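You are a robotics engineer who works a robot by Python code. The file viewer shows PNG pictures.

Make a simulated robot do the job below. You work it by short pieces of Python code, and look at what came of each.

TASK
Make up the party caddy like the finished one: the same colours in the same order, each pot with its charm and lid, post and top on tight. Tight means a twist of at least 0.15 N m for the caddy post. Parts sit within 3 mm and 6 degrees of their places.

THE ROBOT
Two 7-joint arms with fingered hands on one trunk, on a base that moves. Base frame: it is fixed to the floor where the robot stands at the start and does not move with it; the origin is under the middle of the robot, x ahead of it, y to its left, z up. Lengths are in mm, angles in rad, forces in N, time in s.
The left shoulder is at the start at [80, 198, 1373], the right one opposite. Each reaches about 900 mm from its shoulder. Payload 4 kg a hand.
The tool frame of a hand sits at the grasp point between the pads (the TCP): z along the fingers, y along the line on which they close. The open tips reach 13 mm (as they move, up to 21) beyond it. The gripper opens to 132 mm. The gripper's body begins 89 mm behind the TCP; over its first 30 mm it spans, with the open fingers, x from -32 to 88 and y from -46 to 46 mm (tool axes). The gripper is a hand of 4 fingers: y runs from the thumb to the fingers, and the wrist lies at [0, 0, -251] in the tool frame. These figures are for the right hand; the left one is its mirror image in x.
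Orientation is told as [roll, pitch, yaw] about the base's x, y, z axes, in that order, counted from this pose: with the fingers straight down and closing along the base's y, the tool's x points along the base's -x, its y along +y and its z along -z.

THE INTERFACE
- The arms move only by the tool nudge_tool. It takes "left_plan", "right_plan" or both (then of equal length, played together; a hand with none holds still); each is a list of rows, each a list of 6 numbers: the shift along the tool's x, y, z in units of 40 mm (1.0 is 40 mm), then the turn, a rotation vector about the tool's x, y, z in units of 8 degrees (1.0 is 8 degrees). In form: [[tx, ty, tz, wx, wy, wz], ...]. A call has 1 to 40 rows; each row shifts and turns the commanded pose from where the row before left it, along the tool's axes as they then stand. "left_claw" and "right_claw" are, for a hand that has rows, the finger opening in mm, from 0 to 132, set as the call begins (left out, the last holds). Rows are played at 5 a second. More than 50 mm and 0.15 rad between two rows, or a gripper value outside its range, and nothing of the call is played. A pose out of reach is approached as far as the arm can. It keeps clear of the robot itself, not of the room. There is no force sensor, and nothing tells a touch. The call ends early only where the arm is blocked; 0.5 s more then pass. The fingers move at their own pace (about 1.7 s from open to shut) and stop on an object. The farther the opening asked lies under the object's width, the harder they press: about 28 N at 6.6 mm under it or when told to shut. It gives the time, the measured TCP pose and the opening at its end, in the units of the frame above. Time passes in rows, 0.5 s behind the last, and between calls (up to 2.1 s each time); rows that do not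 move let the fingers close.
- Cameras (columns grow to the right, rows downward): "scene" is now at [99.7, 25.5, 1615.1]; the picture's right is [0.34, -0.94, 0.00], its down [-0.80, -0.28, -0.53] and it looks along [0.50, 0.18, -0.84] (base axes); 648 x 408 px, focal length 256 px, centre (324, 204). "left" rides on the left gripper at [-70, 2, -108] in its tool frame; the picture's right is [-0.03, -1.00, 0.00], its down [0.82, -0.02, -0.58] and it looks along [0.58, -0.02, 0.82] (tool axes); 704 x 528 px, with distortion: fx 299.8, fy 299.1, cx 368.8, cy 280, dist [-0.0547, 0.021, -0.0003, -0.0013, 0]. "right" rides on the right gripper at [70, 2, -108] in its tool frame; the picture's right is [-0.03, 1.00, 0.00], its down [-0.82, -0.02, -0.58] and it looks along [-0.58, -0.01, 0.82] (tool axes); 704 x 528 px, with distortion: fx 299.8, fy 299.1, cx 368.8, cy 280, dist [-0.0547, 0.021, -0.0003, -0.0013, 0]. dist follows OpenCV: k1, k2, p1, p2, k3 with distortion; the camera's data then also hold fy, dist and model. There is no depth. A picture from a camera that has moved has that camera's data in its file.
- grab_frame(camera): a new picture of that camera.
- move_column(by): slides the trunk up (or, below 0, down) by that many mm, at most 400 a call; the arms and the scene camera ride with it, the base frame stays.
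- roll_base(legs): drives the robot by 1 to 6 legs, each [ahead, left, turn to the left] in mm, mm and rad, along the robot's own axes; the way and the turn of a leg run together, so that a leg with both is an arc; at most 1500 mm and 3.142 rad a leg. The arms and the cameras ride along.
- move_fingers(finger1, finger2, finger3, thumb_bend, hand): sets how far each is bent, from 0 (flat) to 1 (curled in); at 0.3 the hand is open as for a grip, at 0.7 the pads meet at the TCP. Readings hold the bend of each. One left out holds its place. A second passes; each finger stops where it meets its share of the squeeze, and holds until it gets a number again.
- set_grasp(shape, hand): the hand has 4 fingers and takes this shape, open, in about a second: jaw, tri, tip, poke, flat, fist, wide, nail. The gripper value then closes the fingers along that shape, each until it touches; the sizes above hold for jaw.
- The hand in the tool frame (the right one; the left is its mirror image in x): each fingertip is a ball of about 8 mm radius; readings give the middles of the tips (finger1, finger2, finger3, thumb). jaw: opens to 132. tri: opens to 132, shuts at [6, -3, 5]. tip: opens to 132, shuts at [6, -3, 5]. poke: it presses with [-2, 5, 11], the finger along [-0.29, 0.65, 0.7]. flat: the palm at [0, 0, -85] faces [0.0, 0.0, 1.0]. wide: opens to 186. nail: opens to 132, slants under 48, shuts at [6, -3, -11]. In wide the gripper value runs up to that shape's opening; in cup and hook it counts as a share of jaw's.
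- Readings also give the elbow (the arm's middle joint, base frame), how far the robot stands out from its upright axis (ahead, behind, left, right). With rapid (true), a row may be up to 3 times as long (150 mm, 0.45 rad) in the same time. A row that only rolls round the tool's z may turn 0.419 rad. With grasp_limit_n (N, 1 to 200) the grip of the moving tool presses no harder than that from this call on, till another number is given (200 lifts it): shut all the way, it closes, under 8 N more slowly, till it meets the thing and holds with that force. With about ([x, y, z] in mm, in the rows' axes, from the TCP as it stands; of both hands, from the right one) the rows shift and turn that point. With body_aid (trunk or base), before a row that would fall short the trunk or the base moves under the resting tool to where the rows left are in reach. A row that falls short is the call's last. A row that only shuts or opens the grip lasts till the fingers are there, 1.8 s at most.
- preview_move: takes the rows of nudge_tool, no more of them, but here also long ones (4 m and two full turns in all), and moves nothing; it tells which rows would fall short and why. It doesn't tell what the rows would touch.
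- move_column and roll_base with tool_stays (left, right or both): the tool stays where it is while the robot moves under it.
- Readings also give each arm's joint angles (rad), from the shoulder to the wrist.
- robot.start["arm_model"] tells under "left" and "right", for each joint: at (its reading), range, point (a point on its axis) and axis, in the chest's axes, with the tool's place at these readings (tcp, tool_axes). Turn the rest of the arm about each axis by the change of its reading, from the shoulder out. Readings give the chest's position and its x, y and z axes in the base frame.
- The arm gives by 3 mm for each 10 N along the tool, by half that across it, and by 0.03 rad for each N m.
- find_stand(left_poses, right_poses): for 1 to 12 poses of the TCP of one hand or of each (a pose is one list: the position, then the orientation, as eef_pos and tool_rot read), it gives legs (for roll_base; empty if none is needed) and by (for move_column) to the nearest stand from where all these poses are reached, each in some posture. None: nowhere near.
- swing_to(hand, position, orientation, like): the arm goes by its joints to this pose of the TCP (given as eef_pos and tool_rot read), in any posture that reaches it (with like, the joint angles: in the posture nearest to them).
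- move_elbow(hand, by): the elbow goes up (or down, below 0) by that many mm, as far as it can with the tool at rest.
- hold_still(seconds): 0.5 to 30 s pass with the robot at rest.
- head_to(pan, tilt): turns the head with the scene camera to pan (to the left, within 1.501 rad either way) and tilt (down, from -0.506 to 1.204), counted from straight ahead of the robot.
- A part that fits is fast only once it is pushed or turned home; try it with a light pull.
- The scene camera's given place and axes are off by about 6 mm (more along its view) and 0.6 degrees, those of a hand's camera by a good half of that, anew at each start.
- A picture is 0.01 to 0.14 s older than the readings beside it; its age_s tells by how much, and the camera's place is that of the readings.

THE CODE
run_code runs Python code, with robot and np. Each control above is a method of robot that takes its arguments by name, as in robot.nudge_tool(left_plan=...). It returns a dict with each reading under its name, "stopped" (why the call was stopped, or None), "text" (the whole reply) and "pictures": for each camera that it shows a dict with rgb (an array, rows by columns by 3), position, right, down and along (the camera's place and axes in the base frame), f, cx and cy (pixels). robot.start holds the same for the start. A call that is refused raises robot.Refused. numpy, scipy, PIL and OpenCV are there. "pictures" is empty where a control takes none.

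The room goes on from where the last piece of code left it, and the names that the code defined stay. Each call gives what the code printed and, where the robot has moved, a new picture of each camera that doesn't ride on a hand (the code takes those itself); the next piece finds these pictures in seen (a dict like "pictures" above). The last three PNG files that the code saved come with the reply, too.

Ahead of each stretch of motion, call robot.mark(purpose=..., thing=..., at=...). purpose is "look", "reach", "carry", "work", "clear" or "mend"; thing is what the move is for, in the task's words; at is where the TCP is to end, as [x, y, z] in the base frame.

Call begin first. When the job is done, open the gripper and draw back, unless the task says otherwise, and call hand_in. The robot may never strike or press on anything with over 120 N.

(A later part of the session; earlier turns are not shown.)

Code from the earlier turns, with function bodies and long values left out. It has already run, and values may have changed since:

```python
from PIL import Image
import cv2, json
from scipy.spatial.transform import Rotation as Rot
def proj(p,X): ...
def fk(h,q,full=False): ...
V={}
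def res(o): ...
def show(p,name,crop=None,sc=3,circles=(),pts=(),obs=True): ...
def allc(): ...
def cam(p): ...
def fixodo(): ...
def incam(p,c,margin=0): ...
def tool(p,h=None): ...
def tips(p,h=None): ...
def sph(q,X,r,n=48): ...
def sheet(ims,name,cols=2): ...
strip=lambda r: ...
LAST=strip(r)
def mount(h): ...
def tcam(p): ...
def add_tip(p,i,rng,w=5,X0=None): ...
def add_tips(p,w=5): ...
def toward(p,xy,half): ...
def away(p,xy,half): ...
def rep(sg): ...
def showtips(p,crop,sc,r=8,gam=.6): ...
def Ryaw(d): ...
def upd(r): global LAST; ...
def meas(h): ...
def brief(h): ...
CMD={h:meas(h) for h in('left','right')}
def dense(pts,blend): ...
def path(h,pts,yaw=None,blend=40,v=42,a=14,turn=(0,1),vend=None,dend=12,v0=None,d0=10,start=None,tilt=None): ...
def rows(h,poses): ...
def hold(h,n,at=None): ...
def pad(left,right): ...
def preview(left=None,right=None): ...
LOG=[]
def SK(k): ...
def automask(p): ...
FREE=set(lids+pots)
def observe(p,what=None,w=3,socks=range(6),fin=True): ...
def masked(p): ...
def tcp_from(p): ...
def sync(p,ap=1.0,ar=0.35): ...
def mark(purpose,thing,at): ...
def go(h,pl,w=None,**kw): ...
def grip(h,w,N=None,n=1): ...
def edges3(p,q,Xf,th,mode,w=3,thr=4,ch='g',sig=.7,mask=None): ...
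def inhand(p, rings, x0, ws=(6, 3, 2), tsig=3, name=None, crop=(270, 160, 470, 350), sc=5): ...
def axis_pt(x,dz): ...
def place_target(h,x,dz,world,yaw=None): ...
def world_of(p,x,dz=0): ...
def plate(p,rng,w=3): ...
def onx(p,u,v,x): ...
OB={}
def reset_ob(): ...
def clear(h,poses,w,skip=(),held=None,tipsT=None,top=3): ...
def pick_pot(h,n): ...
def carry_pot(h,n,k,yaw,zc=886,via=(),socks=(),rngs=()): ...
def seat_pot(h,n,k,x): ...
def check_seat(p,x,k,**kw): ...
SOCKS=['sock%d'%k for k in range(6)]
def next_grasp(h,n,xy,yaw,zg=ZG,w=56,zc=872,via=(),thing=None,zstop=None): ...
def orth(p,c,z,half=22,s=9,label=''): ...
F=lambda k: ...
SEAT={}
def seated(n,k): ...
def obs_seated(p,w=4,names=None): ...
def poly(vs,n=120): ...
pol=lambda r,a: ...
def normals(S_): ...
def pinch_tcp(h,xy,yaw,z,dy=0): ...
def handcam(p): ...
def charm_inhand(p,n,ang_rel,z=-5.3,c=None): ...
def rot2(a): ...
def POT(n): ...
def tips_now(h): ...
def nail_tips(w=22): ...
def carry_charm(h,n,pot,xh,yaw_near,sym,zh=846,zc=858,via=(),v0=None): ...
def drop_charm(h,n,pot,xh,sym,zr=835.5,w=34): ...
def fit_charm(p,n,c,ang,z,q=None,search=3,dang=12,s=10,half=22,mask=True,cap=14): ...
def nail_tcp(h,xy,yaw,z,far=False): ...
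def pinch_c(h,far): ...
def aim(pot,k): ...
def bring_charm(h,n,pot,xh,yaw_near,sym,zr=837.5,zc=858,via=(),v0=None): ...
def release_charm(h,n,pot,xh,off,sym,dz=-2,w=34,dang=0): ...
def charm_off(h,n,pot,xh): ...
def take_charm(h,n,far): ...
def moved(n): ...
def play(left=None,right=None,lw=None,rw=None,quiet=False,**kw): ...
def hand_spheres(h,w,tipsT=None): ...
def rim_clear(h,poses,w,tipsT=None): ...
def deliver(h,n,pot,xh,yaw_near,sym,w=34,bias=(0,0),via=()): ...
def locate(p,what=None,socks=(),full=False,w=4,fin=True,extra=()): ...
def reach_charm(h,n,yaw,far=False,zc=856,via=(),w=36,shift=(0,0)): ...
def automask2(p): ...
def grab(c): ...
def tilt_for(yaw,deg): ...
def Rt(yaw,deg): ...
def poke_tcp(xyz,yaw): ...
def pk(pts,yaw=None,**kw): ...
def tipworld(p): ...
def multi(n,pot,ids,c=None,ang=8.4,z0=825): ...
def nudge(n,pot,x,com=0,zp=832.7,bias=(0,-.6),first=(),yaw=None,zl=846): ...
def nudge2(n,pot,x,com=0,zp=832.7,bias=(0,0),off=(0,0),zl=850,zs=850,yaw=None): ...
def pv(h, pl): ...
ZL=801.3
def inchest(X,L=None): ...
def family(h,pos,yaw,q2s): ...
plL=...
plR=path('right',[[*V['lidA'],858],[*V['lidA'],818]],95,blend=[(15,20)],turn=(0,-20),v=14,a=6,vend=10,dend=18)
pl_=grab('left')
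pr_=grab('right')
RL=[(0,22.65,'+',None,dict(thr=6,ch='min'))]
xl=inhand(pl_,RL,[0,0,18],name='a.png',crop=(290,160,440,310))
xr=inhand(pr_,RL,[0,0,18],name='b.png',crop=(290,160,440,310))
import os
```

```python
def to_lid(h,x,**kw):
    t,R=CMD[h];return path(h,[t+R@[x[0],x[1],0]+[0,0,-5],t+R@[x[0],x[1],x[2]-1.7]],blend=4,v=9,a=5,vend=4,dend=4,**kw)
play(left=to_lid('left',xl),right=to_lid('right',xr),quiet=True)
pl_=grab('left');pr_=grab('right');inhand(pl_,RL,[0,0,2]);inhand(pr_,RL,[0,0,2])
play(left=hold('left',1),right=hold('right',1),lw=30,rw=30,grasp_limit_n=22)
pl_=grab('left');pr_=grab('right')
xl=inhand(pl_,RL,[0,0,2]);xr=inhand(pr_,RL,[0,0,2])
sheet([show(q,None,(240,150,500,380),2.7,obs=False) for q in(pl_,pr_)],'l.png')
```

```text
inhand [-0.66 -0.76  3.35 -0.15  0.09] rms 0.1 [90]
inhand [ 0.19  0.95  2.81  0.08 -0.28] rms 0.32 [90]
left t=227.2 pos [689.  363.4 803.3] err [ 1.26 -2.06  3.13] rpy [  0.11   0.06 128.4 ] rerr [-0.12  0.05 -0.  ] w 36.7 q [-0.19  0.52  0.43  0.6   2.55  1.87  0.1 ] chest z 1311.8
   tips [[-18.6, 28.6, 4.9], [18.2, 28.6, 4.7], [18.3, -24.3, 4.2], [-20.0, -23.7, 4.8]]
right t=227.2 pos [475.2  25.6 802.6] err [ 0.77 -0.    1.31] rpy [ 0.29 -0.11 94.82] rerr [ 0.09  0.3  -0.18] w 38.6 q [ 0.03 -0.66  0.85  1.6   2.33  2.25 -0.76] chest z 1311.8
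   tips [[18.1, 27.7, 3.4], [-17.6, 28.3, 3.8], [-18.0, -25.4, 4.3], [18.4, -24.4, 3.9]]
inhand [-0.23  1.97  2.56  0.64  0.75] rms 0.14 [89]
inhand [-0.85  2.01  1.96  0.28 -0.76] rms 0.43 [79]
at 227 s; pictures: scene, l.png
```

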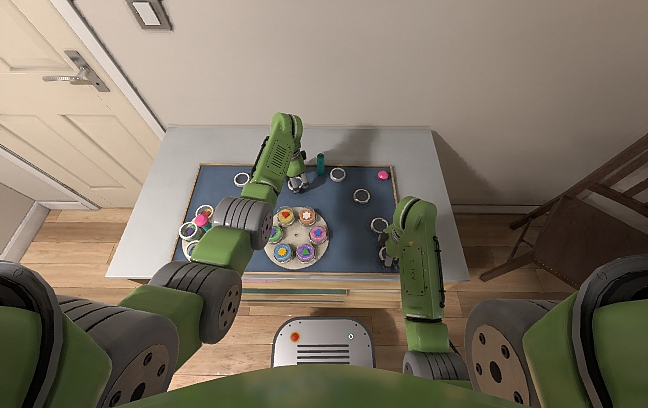

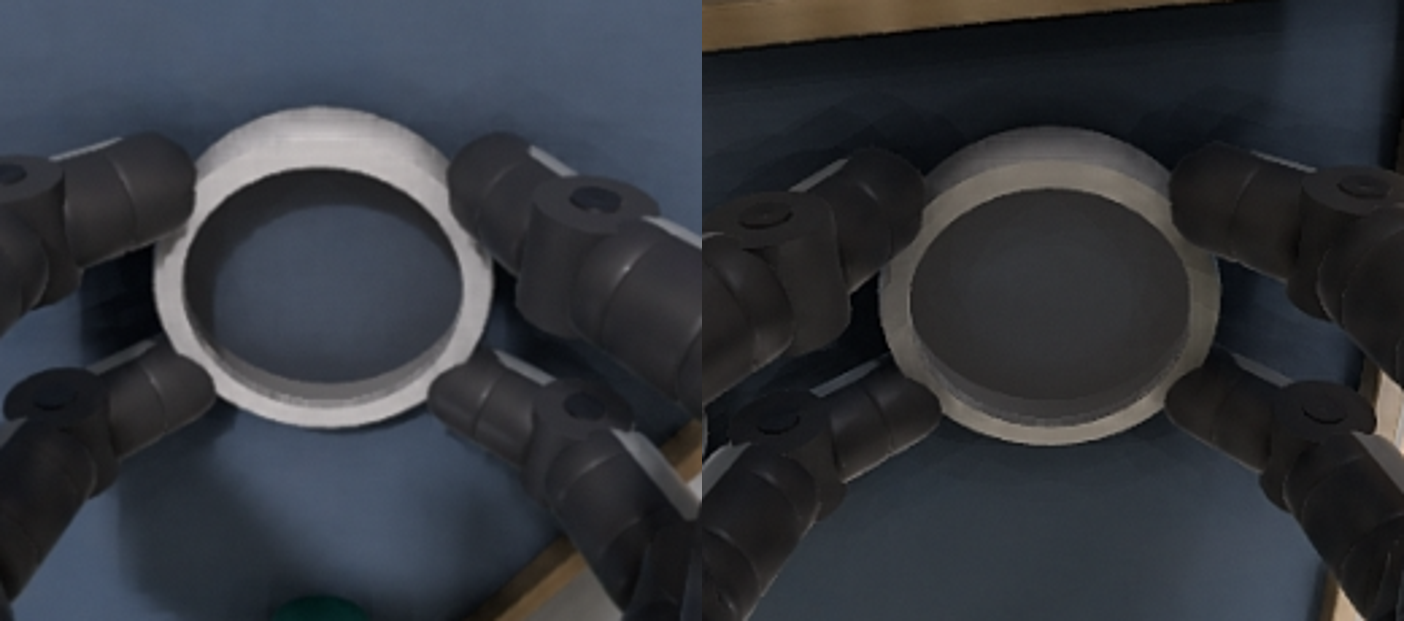

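```python
for n in('lidA','lidE'): FREE.discard(n);OB.pop(n)
def carry_plan(h,x,pot,yaw,zc=868,zh=857,via=()):
    tg=place_target(h,x,0,[*POT(pot),0],yaw)
    return path(h,[[*CMD[h][0][:2],zc]]+[[*v_,zc] for v_ in via]+[[*tg[:2],zc],[*tg[:2],zh]],yaw,blend=[(42,40)]+[80]*len(via)+[(40,9)],turn=(25,-14),v0=12,d0=12,vend=8,dend=12)
for pot,yaw in(('purple',128.4),('purple',68.4),('blue',68.4),('pink',68.4)):
    pl=carry_plan('right',xr,pot,yaw);print(pot,yaw,len(pl),pv('right',pl),clear('right',pl,40,held=(27.3,13.7),skip=SOCKS))
plR=carry_plan('right',xr,'purple',128.4)
plL=path('left',[[*CMD['left'][0][:2],862]],v=14,a=5,v0=8,d0=8)
mark('carry','lid for the purple pot',[*POT('purple'),841])
play(left=plL,right=plR)
pl_=grab('left');p=grab('right')
xl=inhand(pl_,RL,[0,2,2]);xr=inhand(p,RL,[0,2,2])
locate(p,extra=obs_seated(p));print('lid',world_of(p,xr),POT('purple'),tcp_from(p)[0]-CMD['right'][0])
sheet([show(pl_,None,(0,0,704,528),1,obs=False),show(p,None,(0,0,704,528),1),show(p,None,(240,150,500,380),2.7,obs=False)],'l.png')
```

```text
purple 128.4 12 ok [('purple', 7.3), ('pink', 15.8), ('blue', 16.0)]
purple 68.4 12 ok [('purple', 7.3), ('blue', 16.5), ('pink', 16.9)]
blue 68.4 14 right hand would fall short: row 10, 11, 12, 13, 14 (row 10: the arm would meet the other arm; short by 13.0 mm and 0.017 rad; no clear posture reaches the last pose from here; it does with the base 71.0 mm ahead and 71.0 to the left; it does with the tool turned by [0.244, 0.105, 0.0] rad about the base axes; with body_aid the  [('blue', 7.3), ('purple', 15.0), ('green', 16.8)]
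pink 68.4 11 ok [('pink', 7.3), ('orange', 16.6), ('purple', 20.1)]
left t=230.1 pos [689.1 364.9 861.8] err [ 1.36 -0.56 -0.2 ] rpy [ -0.11   0.11 128.46] rerr [-0.02 -0.16  0.06] w 36.5 q [-0.19  0.45  0.61  0.64  2.42  2.1  -0.02] chest z 1310.6
   tips [[-18.6, 28.6, 4.9], [17.5, 27.2, 5.1], [18.3, -24.3, 4.2], [-19.4, -24.4, 4.7]]
right t=230.1 pos [435.5 276.  855.4] err [ 0.12 -1.23 -1.6 ] rpy [ -0.06   0.06 128.23] rerr [-0.01 -0.08 -0.17] w 38.4 q [-0.74 -0.36  0.96  1.32  2.17  2.48 -0.74] chest z 1310.6
   tips [[18.1, 27.7, 3.4], [-17.6, 28.3, 3.8], [-18.0, -25.4, 4.3], [18.4, -24.4, 3.9]]
inhand [0.1  2.37 4.17 4.37 1.01] rms 0.72 [73]
inhand [-0.4   1.77  1.17  0.41  0.13] rms 0.13 [90]
pic 121 corr [ 0.62  1.06  0.5  -2.55  2.45 -0.71] +- [0.12 0.17 0.09] n 361 med|r| 0.15
lid [433.7  275.94 855.75] [433.28 276.64] [-0.05 -0.51 -0.08]
at 230 s; pictures: scene, l.png
```

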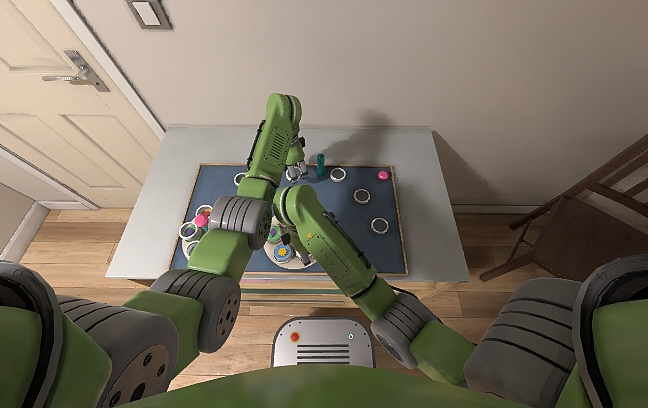

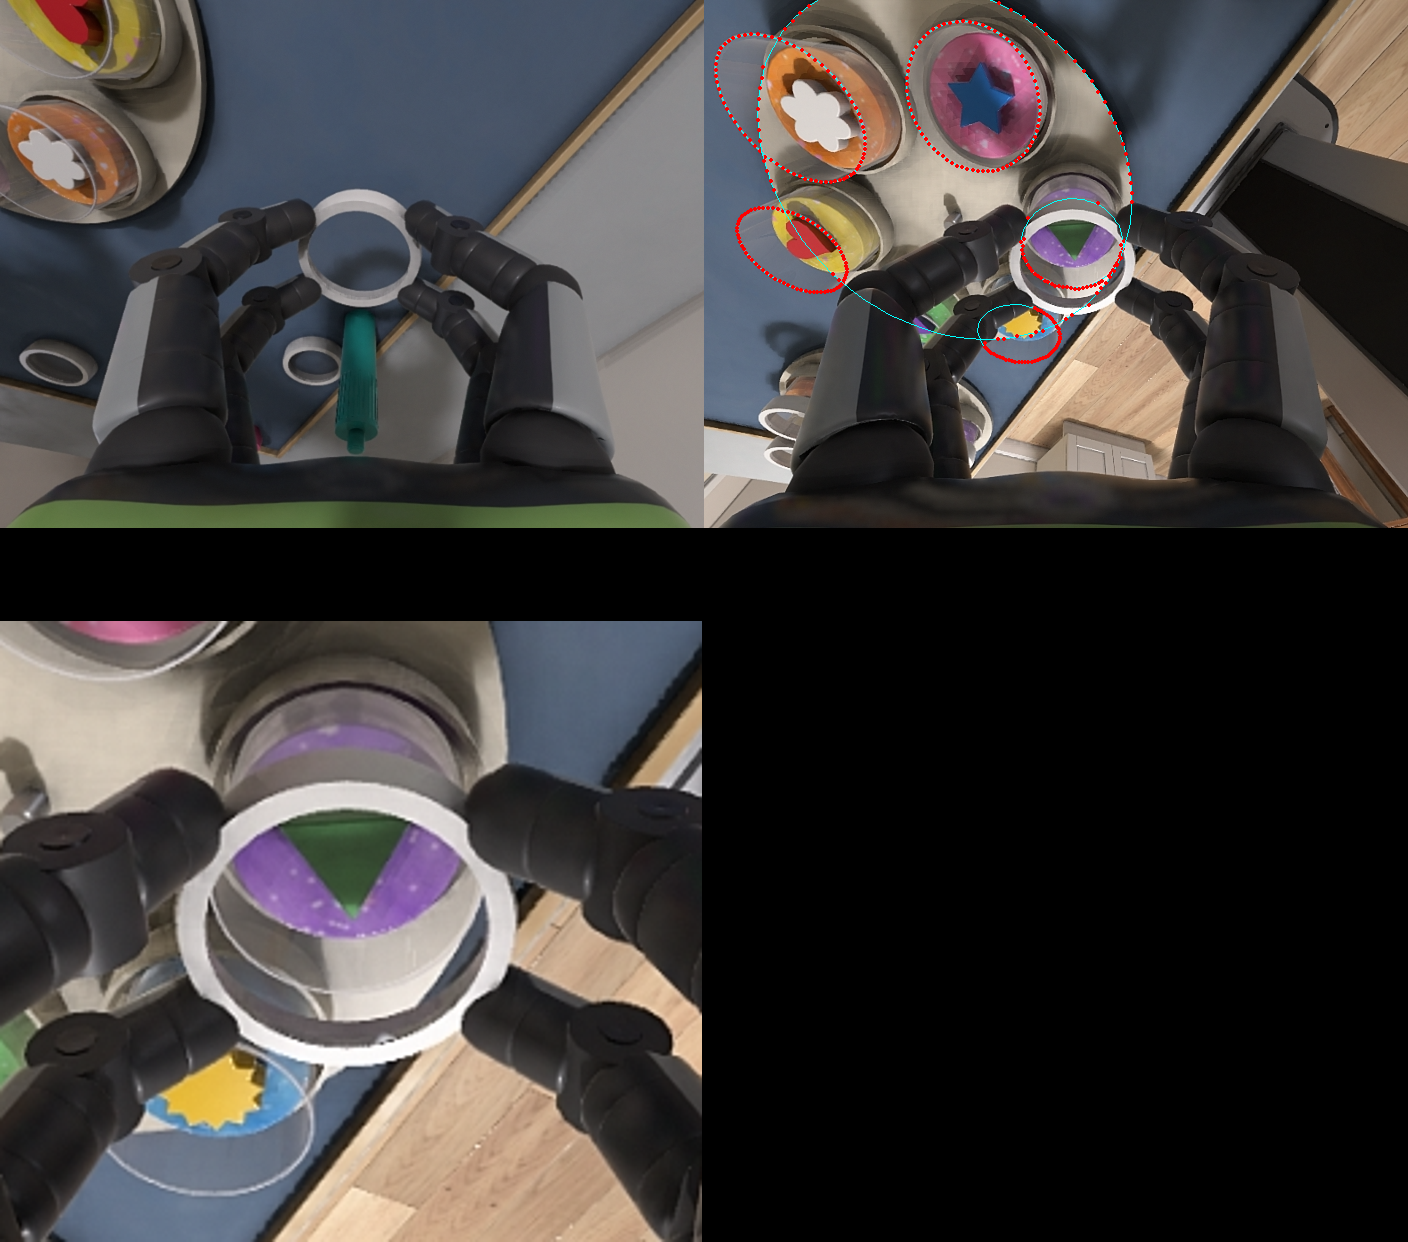

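```python
def lid_state(h,x0,pot,others=True):
    p=grab(h);x=inhand(p,RL,x0[:3]);locate(p,extra=obs_seated(p,names=[n for n in SEAT if n!=pot]));w=world_of(p,x)
    t,R=tcp_from(p);ax=R@(axis_pt(x,10)-axis_pt(x,0))/10
    print('LID',w,'off',w[:2]-POT(pot),'tilt',np.degrees(ax[:2]),'tcp seen-cmd',t-CMD[h][0],'w',p['st'][h+'_width'])
    return p,x,w
w=world_of(p,xr);d=np.r_[POT('purple')-w[:2],845.5-w[2]]
go('right',path('right',[CMD['right'][0]+[*d[:2],-3],CMD['right'][0]+d],blend=3,v=5,a=3,vend=3,dend=5))
p,xr,w=lid_state('right',xr,'purple')
x_=inhand(pl_,RL,[0,2,4,4,1],ws=(4,3,2),tsig=10,name='a.png',crop=(290,170,440,320))
sheet([Image.open('a.png'),show(pl_,None,(290,170,440,320),5,obs=False),show(p,None,(240,150,500,380),2.7,obs=False)],'l.png');os.remove('a.png')
```

```text
right t=231.8 pos [435.1 277.8 851.4] err [ 0.14 -0.13  4.65] rpy [ -0.11   0.   128.17] rerr [ 0.07 -0.09 -0.23] w 38.4 q [-0.74 -0.35  0.94  1.31  2.2   2.43 -0.7 ] chest z 1316.2
   tips [[18.1, 27.7, 3.4], [-17.6, 28.3, 3.8], [-18.0, -25.4, 4.3], [18.4, -24.4, 3.9]]
inhand [-0.36  1.74  1.09  0.34  0.24] rms 0.15 [90]
pic 122 corr [-0.44 -0.35 -0.3  -2.44  2.77 -2.56] +- [0.12 0.17 0.09] n 311 med|r| 0.16
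LID [433.75 276.02 851.02] off [ 0.47 -0.63] tilt [0.44 0.14] tcp seen-cmd [ 0.38 -1.13  5.35] w 38.4
inhand [0.11 2.37 4.21 4.54 1.  ] rms 0.74 [74]
at 232 s; pictures: scene, l.png
```

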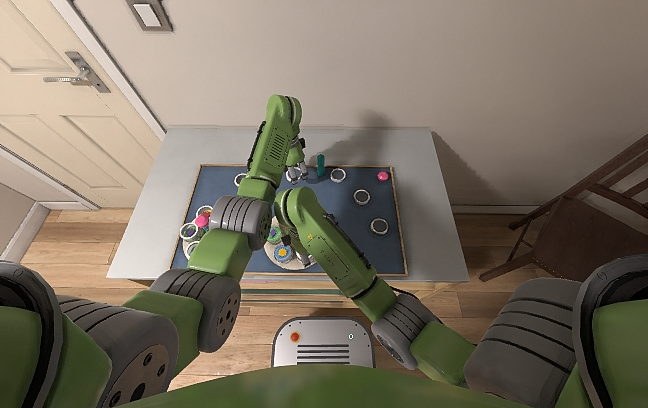

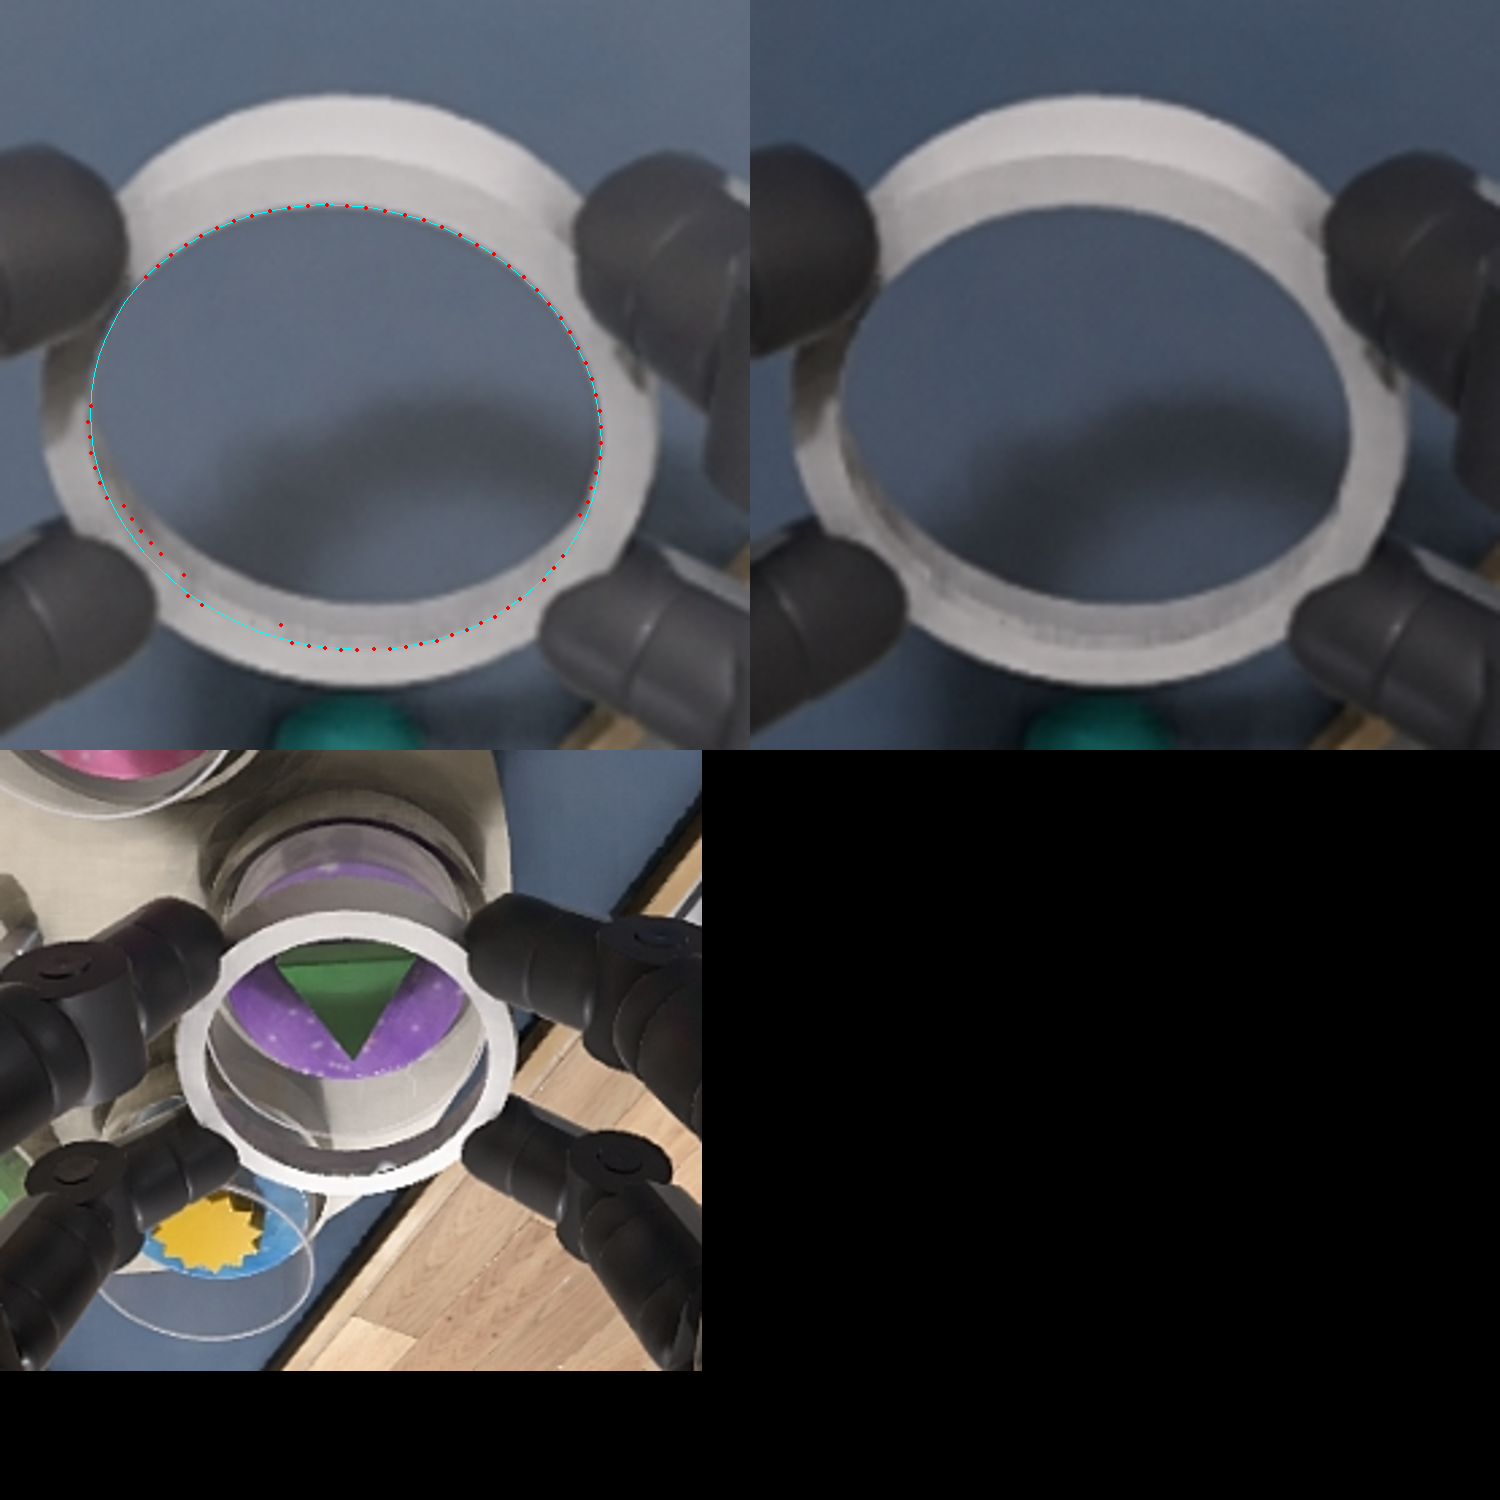

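```python
brief('left');brief('right')
RL2=[(0,22.65,'+',75,dict(thr=6,ch='min')),(0,27.24,'-',-70,dict(thr=6,ch='min')),(11.66,27.24,'-',40,dict(thr=6,ch='min'))]
pl2=grab('left')
for q in(pl_,pl2): x_=inhand(q,RL2,[0,2,4,4,1],ws=(4,3,2),tsig=10,name='a.png',crop=(290,170,440,320))
x_=inhand(p,RL2,xr,ws=(4,3,2),tsig=10,name='b.png',crop=(290,170,440,320))
sheet([Image.open('a.png'),Image.open('b.png')],'l.png');os.remove('a.png');os.remove('b.png')
print(tips_now('right'),tips_now('left'))
print([(L['time_s'],L['chest position'][2],round(L['right_eef_pos'][2]-C['right'][0][2],1),round(L['left_eef_pos'][2]-C['left'][0][2],1)) for L,C in LOG[-22:]])
```

```text
left t=231.8 pos [689.2 364.8 861.8] err [ 1.46 -0.66 -0.2 ] rpy [ -0.11   0.11 128.46] rerr [-0.02 -0.16  0.06] w 36.5 q [-0.19  0.45  0.6   0.64  2.43  2.09 -0.01] chest z 1316.2
   tips [[-17.9, 26.4, 4.9], [17.5, 27.2, 5.1], [18.3, -24.3, 4.2], [-19.4, -24.4, 4.7]]
right t=231.8 pos [435.1 277.8 851.4] err [ 0.14 -0.13  4.65] rpy [ -0.11   0.   128.17] rerr [ 0.07 -0.09 -0.23] w 38.4 q [-0.74 -0.35  0.94  1.31  2.2   2.43 -0.7 ] chest z 1316.2
   tips [[18.1, 27.7, 3.4], [-17.6, 28.3, 3.8], [-18.0, -25.4, 4.3], [18.4, -24.4, 3.9]]
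inhand [-0.89  2.43  2.47  4.03 -1.01] rms 0.32 [42, 34, 27]
inhand [-0.86  2.38  2.49  3.95 -1.05] rms 0.33 [42, 34, 27]
inhand [-0.31  1.75  1.2   0.31  0.77] rms 0.44 [51, 35, 8]
[[ 18.05  27.02  -0.25]
 [-17.39  28.27  -0.25]
 [-17.17 -25.14  -0.25]
 [ 20.01 -23.75  -0.25]] [[-16.38  26.25   4.  ]
 [ 20.01  27.02   4.  ]
 [ 19.78 -24.21   3.  ]
 [-17.23 -24.2    4.  ]]
[(192.7, 1282.1, np.float64(-0.7), np.float64(-1.6)), (194.0, 1282.1, np.float64(-0.7), np.float64(0.7)), (195.1, 1282.1, np.float64(-0.7), np.float64(-0.3)), (197.1, 1282.1, np.float64(-0.7), np.float64(-0.3)), (199.3, 1282.1, np.float64(-0.7), np.float64(-0.8)), (200.2, 1282.1, np.float64(-0.7), np.float64(-1.3)), (201.8, 1285.9, np.float64(-0.8), np.float64(-2.7)), (202.9, 1285.8, np.float64(-0.7), np.float64(-1.1)), (203.7, 1285.8, np.float64(-0.7), np.float64(-0.5)), (205.8, 1285.8, np.float64(-0.7), np.float64(-1.6)), (206.9, 1289.0, np.float64(-0.8), np.float64(-2.0)), (208.4, 1288.9, np.float64(-0.7), np.float64(0.2)), (210.1, 1289.0, np.float64(-0.7), np.float64(-0.4)), (214.4, 1289.0, np.float64(-0.7), np.float64(-1.4)), (215.5, 1291.7, np.float64(-0.6), np.float64(-0.9)), (216.3, 1291.6, np.float64(-0.7), np.float64(-0.7)), (218.6, 1310.3, np.float64(64.0), np.float64(50.5)), (224.5, 1311.6, np.float64(-0.6), np.float64(0.3)), (225.8, 1311.9, np.float64(1.7), np.float64(1.7)), (227.2, 1311.8, np.float64(1.3), np.float64(3.1)), (230.1, 1310.6, np.float64(-1.6), np.float64(-0.2)), (231.8, 1316.2, np.float64(4.6), np.float64(-0.2))]
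at 232 s; pictures: scene, l.png
```

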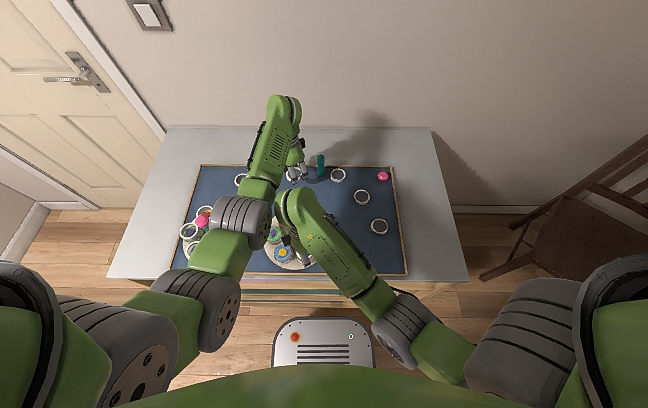

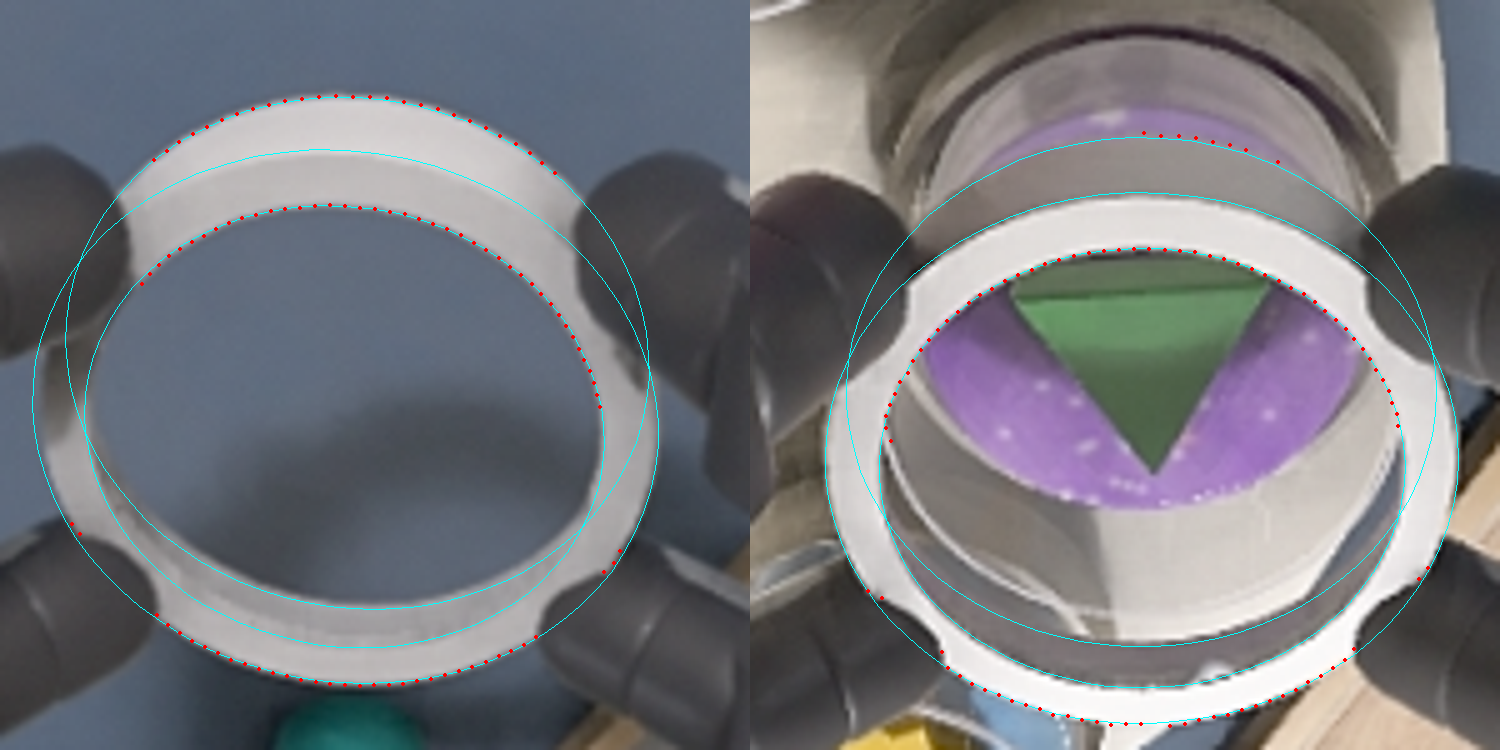

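```python
for dz in (0,2,5,10,15):
    print(dz,robot.preview_move(right_plan=[[0,0,dz/40,0,0,0]])['text'])
def joints_world(h):
    P=fk(h,np.array(LAST[h+'_joint angles']),True)[2];A=np.array(LAST['chest axes']);return np.array([A.T@x+LAST['chest position'] for x in P])
print(joints_world('left').round(0));print(joints_world('right').round(0))
```

```text
0 every row is in reach
right fingertips at the last pose, as now bent (base frame): [[425.0, 247.0, 847.0], [402.0, 274.0, 847.0], [444.0, 307.0, 847.0], [466.0, 277.0, 847.0]]
2 every row is in reach
right fingertips at the last pose, as now bent (base frame): [[425.0, 247.0, 845.0], [402.0, 274.0, 845.0], [444.0, 307.0, 845.0], [466.0, 277.0, 845.0]]
5 every row is in reach
right fingertips at the last pose, as now bent (base frame): [[425.0, 247.0, 842.0], [402.0, 274.0, 842.0], [444.0, 307.0, 842.0], [466.0, 277.0, 842.0]]
10 every row is in reach
right fingertips at the last pose, as now bent (base frame): [[425.0, 247.0, 837.0], [402.0, 274.0, 837.0], [444.0, 307.0, 837.0], [466.0, 277.0, 837.0]]
15 every row is in reach
right fingertips at the last pose, as now bent (base frame): [[425.0, 247.0, 832.0], [402.0, 274.0, 832.0], [444.0, 307.0, 832.0], [466.0, 277.0, 832.0]]
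[[ 144.  378. 1416.]
 [ 144.  378. 1316.]
 [ 217.  376. 1165.]
 [ 380.  371. 1113.]
 [ 482.  369. 1089.]
 [ 688.  363. 1114.]
 [ 688.  363. 1044.]]
[[ 209.  -12. 1416.]
 [ 208.  -12. 1316.]
 [ 172.  -58. 1159.]
 [ 248.   39. 1039.]
 [ 312.  121. 1036.]
 [ 434.  275. 1103.]
 [ 434.  275. 1033.]]
at 232 s; pictures: scene
```

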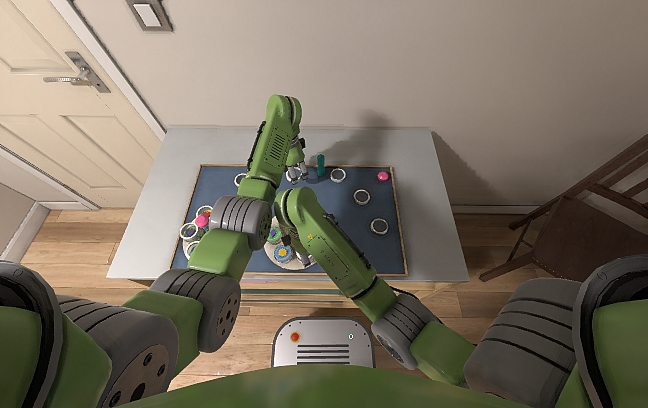

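```python
def aim_off(h):
    return (tips_now(h)-np.array(LAST[h+'_fingertips'])).mean(0)@CMD[h][1].T
o=aim_off('right');print(o,aim_off('left'))
CMD['right']=(CMD['right'][0]+[0,0,o[2]],CMD['right'][1])
d=np.r_[POT('purple')-w[:2],845.5-w[2]]
go('right',path('right',[CMD['right'][0]+[*d[:2],-2],CMD['right'][0]+d],blend=2,v=3,a=3))
print('aim',aim_off('right'))
p,xr,w=lid_state('right',xr,'purple')
sheet([show(p,None,(240,150,500,380),3.5,obs=False)],'l.png',1)
```

```text
[ 0.37 -0.54  4.1 ] [ 1.2  -1.5   0.98]
right t=232.7 pos [433.9 277.1 848.2] err [-0.59 -1.46  2.87] rpy [ -0.11   0.06 128.34] rerr [ 0.03 -0.13 -0.06] w 38.1 q [-0.74 -0.35  0.93  1.31  2.21  2.42 -0.69] chest z 1316.2
   tips [[18.1, 27.7, 3.4], [-17.6, 28.3, 3.8], [-18.0, -25.4, 4.3], [18.4, -24.4, 3.9]]
aim [ 0.34 -0.67  2.52]
inhand [-0.36  1.73  1.02  0.29  0.28] rms 0.23 [90]
pic 124 corr [ 1.7  -0.41  1.42 -1.64  2.96 -2.06] +- [0.11 0.17 0.09] n 298 med|r| 0.14
LID [433.56 276.67 847.33] off [0.28 0.02] tilt [0.41 0.07] tcp seen-cmd [ 0.65 -1.11  3.02] w 38.1
at 233 s; pictures: scene, l.png
```

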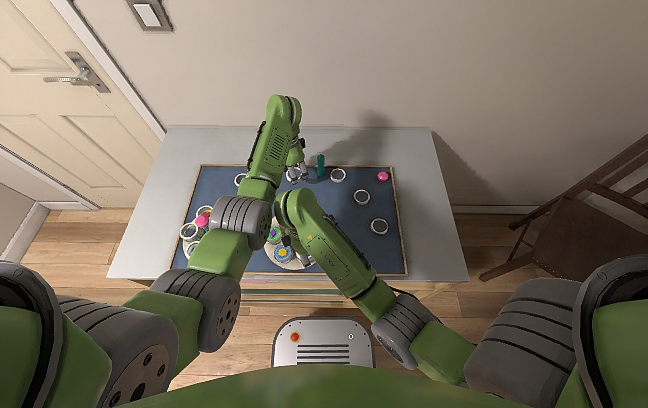

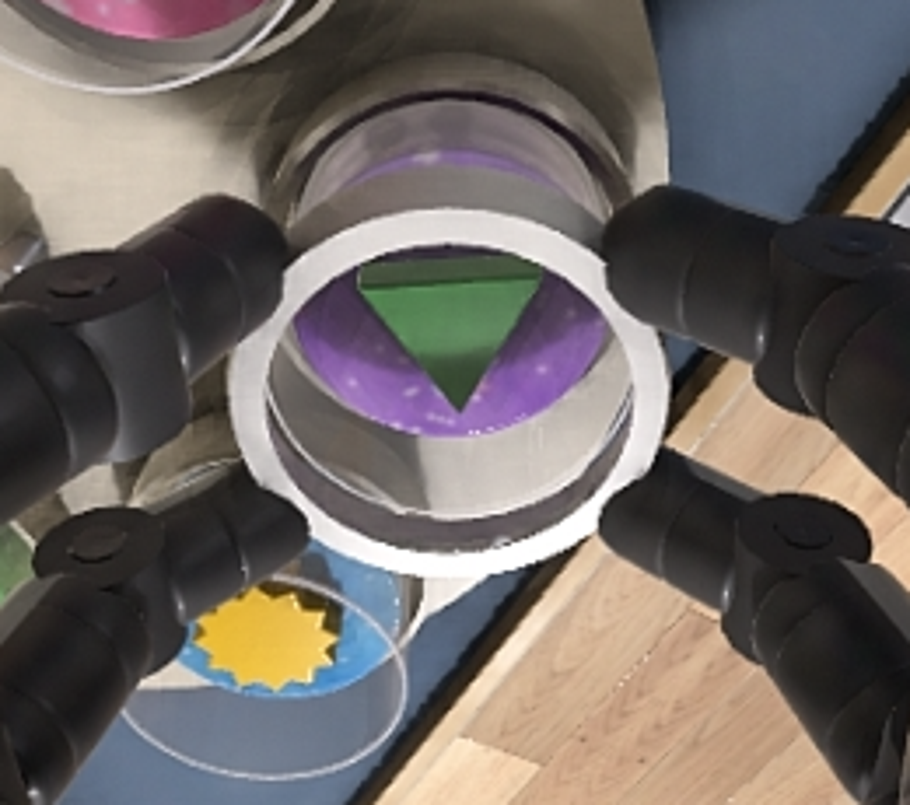

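```python
for L,C in LOG[-3:]:
    A=np.array(L['chest axes']);print(L['time_s'],L['chest position'],L['left_joint angles'],L['right_joint angles'],[fk(h,np.array(L[h+'_joint angles']))[0].round(1) for h in('left','right')],L['trunk travel left (down, up)'])
mark('work','lid of the purple pot: press it home',[*POT('purple'),840])
go('right',path('right',[CMD['right'][0]+[0,0,-5]],v=2.5,a=3))
print('aim',aim_off('right'))
p,xr,w=lid_state('right',xr,'purple')
sheet([show(p,None,(240,150,500,380),3.5,obs=False)],'l.png',1)
```

```text
230.1 [98.7, 171.9, 1310.6] [-0.19, 0.445, 0.614, 0.644, 2.424, 2.1, -0.019] [-0.742, -0.356, 0.956, 1.323, 2.166, 2.484, -0.737] [array([ 613.9,   94.2, -448.3]), array([ 349. ,   48.1, -455.1])] [-723.0, 117.0]
231.8 [98.5, 170.9, 1316.2] [-0.19, 0.449, 0.602, 0.642, 2.433, 2.086, -0.01] [-0.742, -0.353, 0.941, 1.311, 2.204, 2.433, -0.698] [array([ 613.8,   93.9, -452.4]), array([ 349.8,   48.8, -464. ])] [-723.0, 117.0]
232.7 [98.5, 170.9, 1316.2] [-0.19, 0.449, 0.602, 0.642, 2.433, 2.086, -0.01] [-0.744, -0.347, 0.929, 1.312, 2.215, 2.419, -0.686] [array([ 613.8,   93.9, -452.4]), array([ 350. ,   50.2, -466.5])] [-726.0, 114.0]
right t=233.6 pos [434.4 278.3 843.9] err [-0.09 -0.26  3.57] rpy [ -0.11   0.06 128.34] rerr [ 0.03 -0.13 -0.06] w 38.2 q [-0.74 -0.34  0.91  1.31  2.23  2.4  -0.67] chest z 1316.2
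   tips [[18.1, 27.7, 3.4], [-17.6, 28.3, 3.8], [-18.0, -25.4, 4.3], [18.4, -24.4, 3.9]]
aim [ 0.34 -0.67  2.52]
inhand [-0.36  1.73  0.93  0.28  0.32] rms 0.13 [90]
pic 125 corr [-0.06 -0.86  0.14 -1.58  2.09 -1.19] +- [0.1  0.16 0.08] n 301 med|r| 0.15
LID [433.43 276.79 842.48] off [0.15 0.14] tilt [0.44 0.02] tcp seen-cmd [ 0.53 -0.99  3.08] w 38.2
at 234 s; pictures: scene, l.png
```

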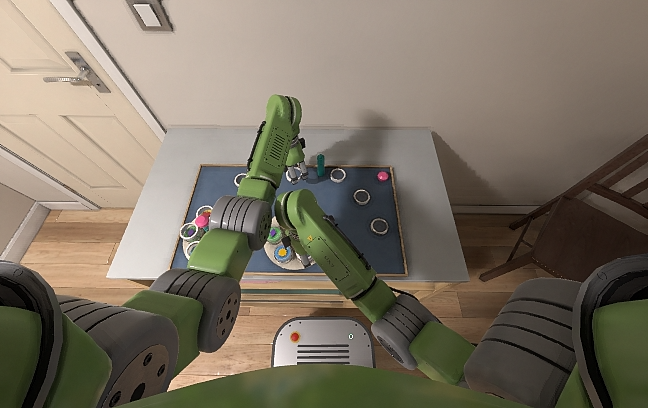

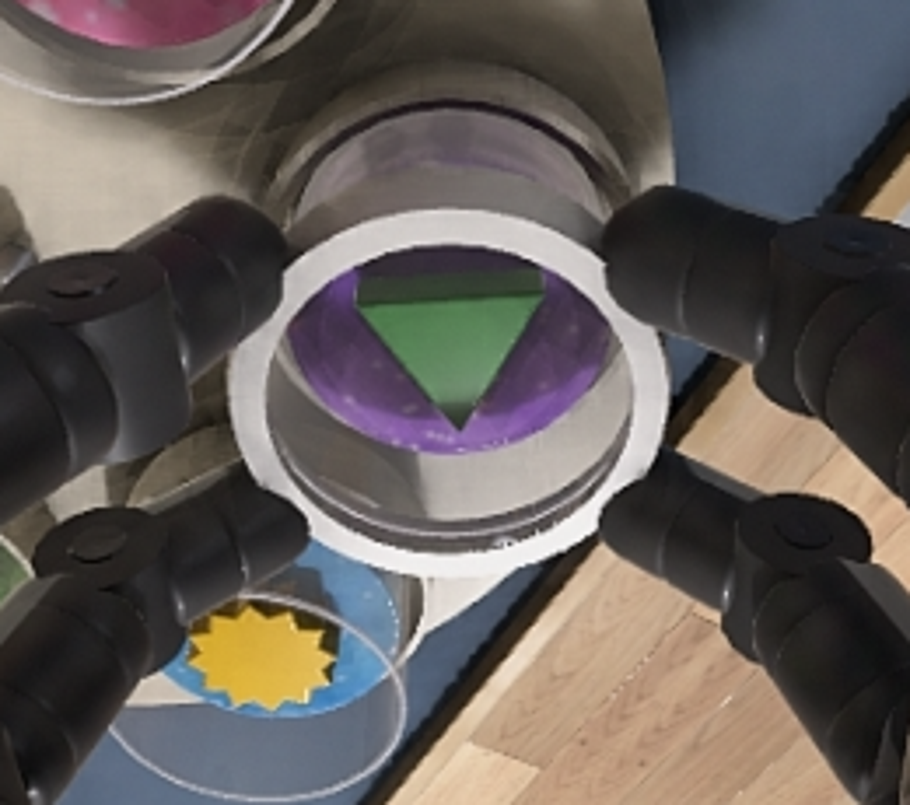

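```python
CMD['right']=(CMD['right'][0]+[0,0,2.5],CMD['right'][1])
go('right',path('right',[CMD['right'][0]+[0,0,-7.6]],v=2.5,a=3)+hold('right',0))
print('aim',aim_off('right'),LAST['trunk travel left (down, up)'])
p,xr,w=lid_state('right',xr,'purple');p_in=p
sheet([show(p,None,(240,150,500,380),3.5,obs=False)],'l.png',1)
```

```text
right t=234.9 pos [435.2 277.6 839.6] err [ 0.71 -0.96  4.37] rpy [ -0.23  -0.17 128.23] rerr [ 0.28 -0.07 -0.17] w 38.4 q [-0.74 -0.34  0.89  1.32  2.24  2.38 -0.66] chest z 1315.5
   tips [[18.1, 27.7, 3.4], [-17.6, 28.3, 3.8], [-18.0, -25.4, 4.3], [18.4, -24.4, 3.9]]
aim [ 0.34 -0.67 -0.38] [-726.0, 114.0]
inhand [-0.34  1.66  0.32 -0.12  0.23] rms 0.13 [90]
pic 126 corr [-0.06 -0.17  0.22 -1.29  2.53 -1.38] +- [0.1  0.16 0.08] n 288 med|r| 0.13
LID [433.8 276.3 839.3] off [ 0.52 -0.34] tilt [0.12 0.06] tcp seen-cmd [ 0.83 -1.49  4.4 ] w 38.4
at 235 s; pictures: scene, l.png
```

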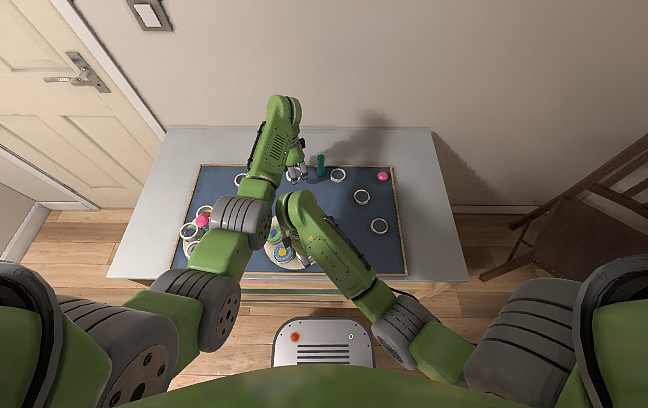

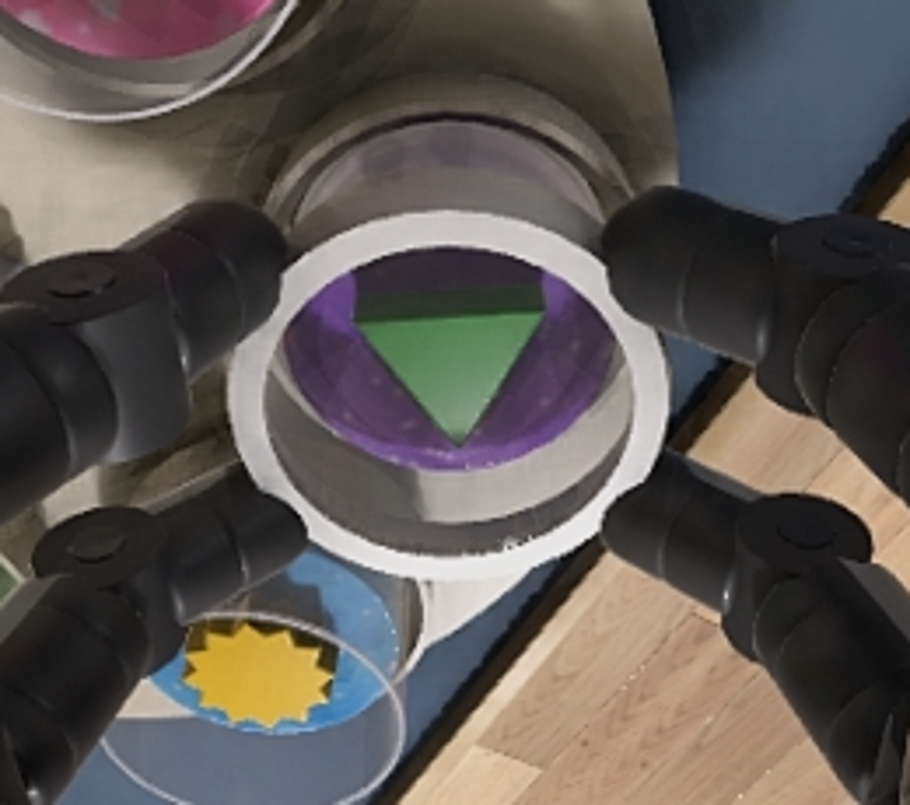

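```python
def window(p,x,r=20,s=8):
    # picture of what lies under the lid, in the lid's own frame, 13.5 mm below its top
    q=tcam(p);g=np.arange(-26,26,1/s);X,Y=np.meshgrid(g,g,indexing='ij');P_=np.stack([X.ravel(),Y.ravel(),np.full(X.size,13.3)],1)@cv2.Rodrigues(np.radians([x[3],x[4],0.]))[0].T+x[:3]
    uv=proj(q,P_).astype(np.float32);return cv2.remap(p['rgb'],uv[:,0].reshape(X.shape),uv[:,1].reshape(X.shape),cv2.INTER_CUBIC)
mark('work','lid of the purple pot: light pull',[*POT('purple'),844])
x_in=xr.copy()
go('right',path('right',[CMD['right'][0]+[0,0,9]],v=4,a=3))
print('aim',aim_off('right'),LAST['trunk travel left (down, up)'])
p,xr,w=lid_state('right',xr,'purple')
a,b=window(p_in,x_in),window(p,xr)
sheet([show(p_in,None,(240,150,500,380),2.7,obs=False),show(p,None,(240,150,500,380),2.7,obs=False),Image.fromarray(np.hstack([a,b])).resize((702,351)),Image.fromarray(((a.astype(int)-b)+128).clip(0,255).astype(np.uint8))],'l.png',2)
```

```text
right t=236.0 pos [434.3 277.4 844.7] err [-0.19 -1.16  0.47] rpy [ -0.11   0.   128.29] rerr [ 0.07 -0.09 -0.11] w 38.4 q [-0.74 -0.35  0.91  1.32  2.23  2.4  -0.68] chest z 1316.2
   tips [[18.1, 27.7, 3.4], [-17.6, 28.3, 3.8], [-18.0, -25.4, 4.3], [18.4, -24.4, 3.9]]
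aim [ 0.34 -0.67 -0.38] [-726.0, 114.0]
inhand [-0.36  1.6   0.88  0.08  0.2 ] rms 0.12 [90]
pic 127 corr [ 0.16 -0.75  1.03 -1.56  2.77 -2.66] +- [0.1  0.16 0.08] n 304 med|r| 0.13
LID [433.74 275.76 843.17] off [ 0.46 -0.89] tilt [ 0.22 -0.  ] tcp seen-cmd [ 0.73 -2.1  -0.18] w 38.4
at 236 s; pictures: scene, l.png
```

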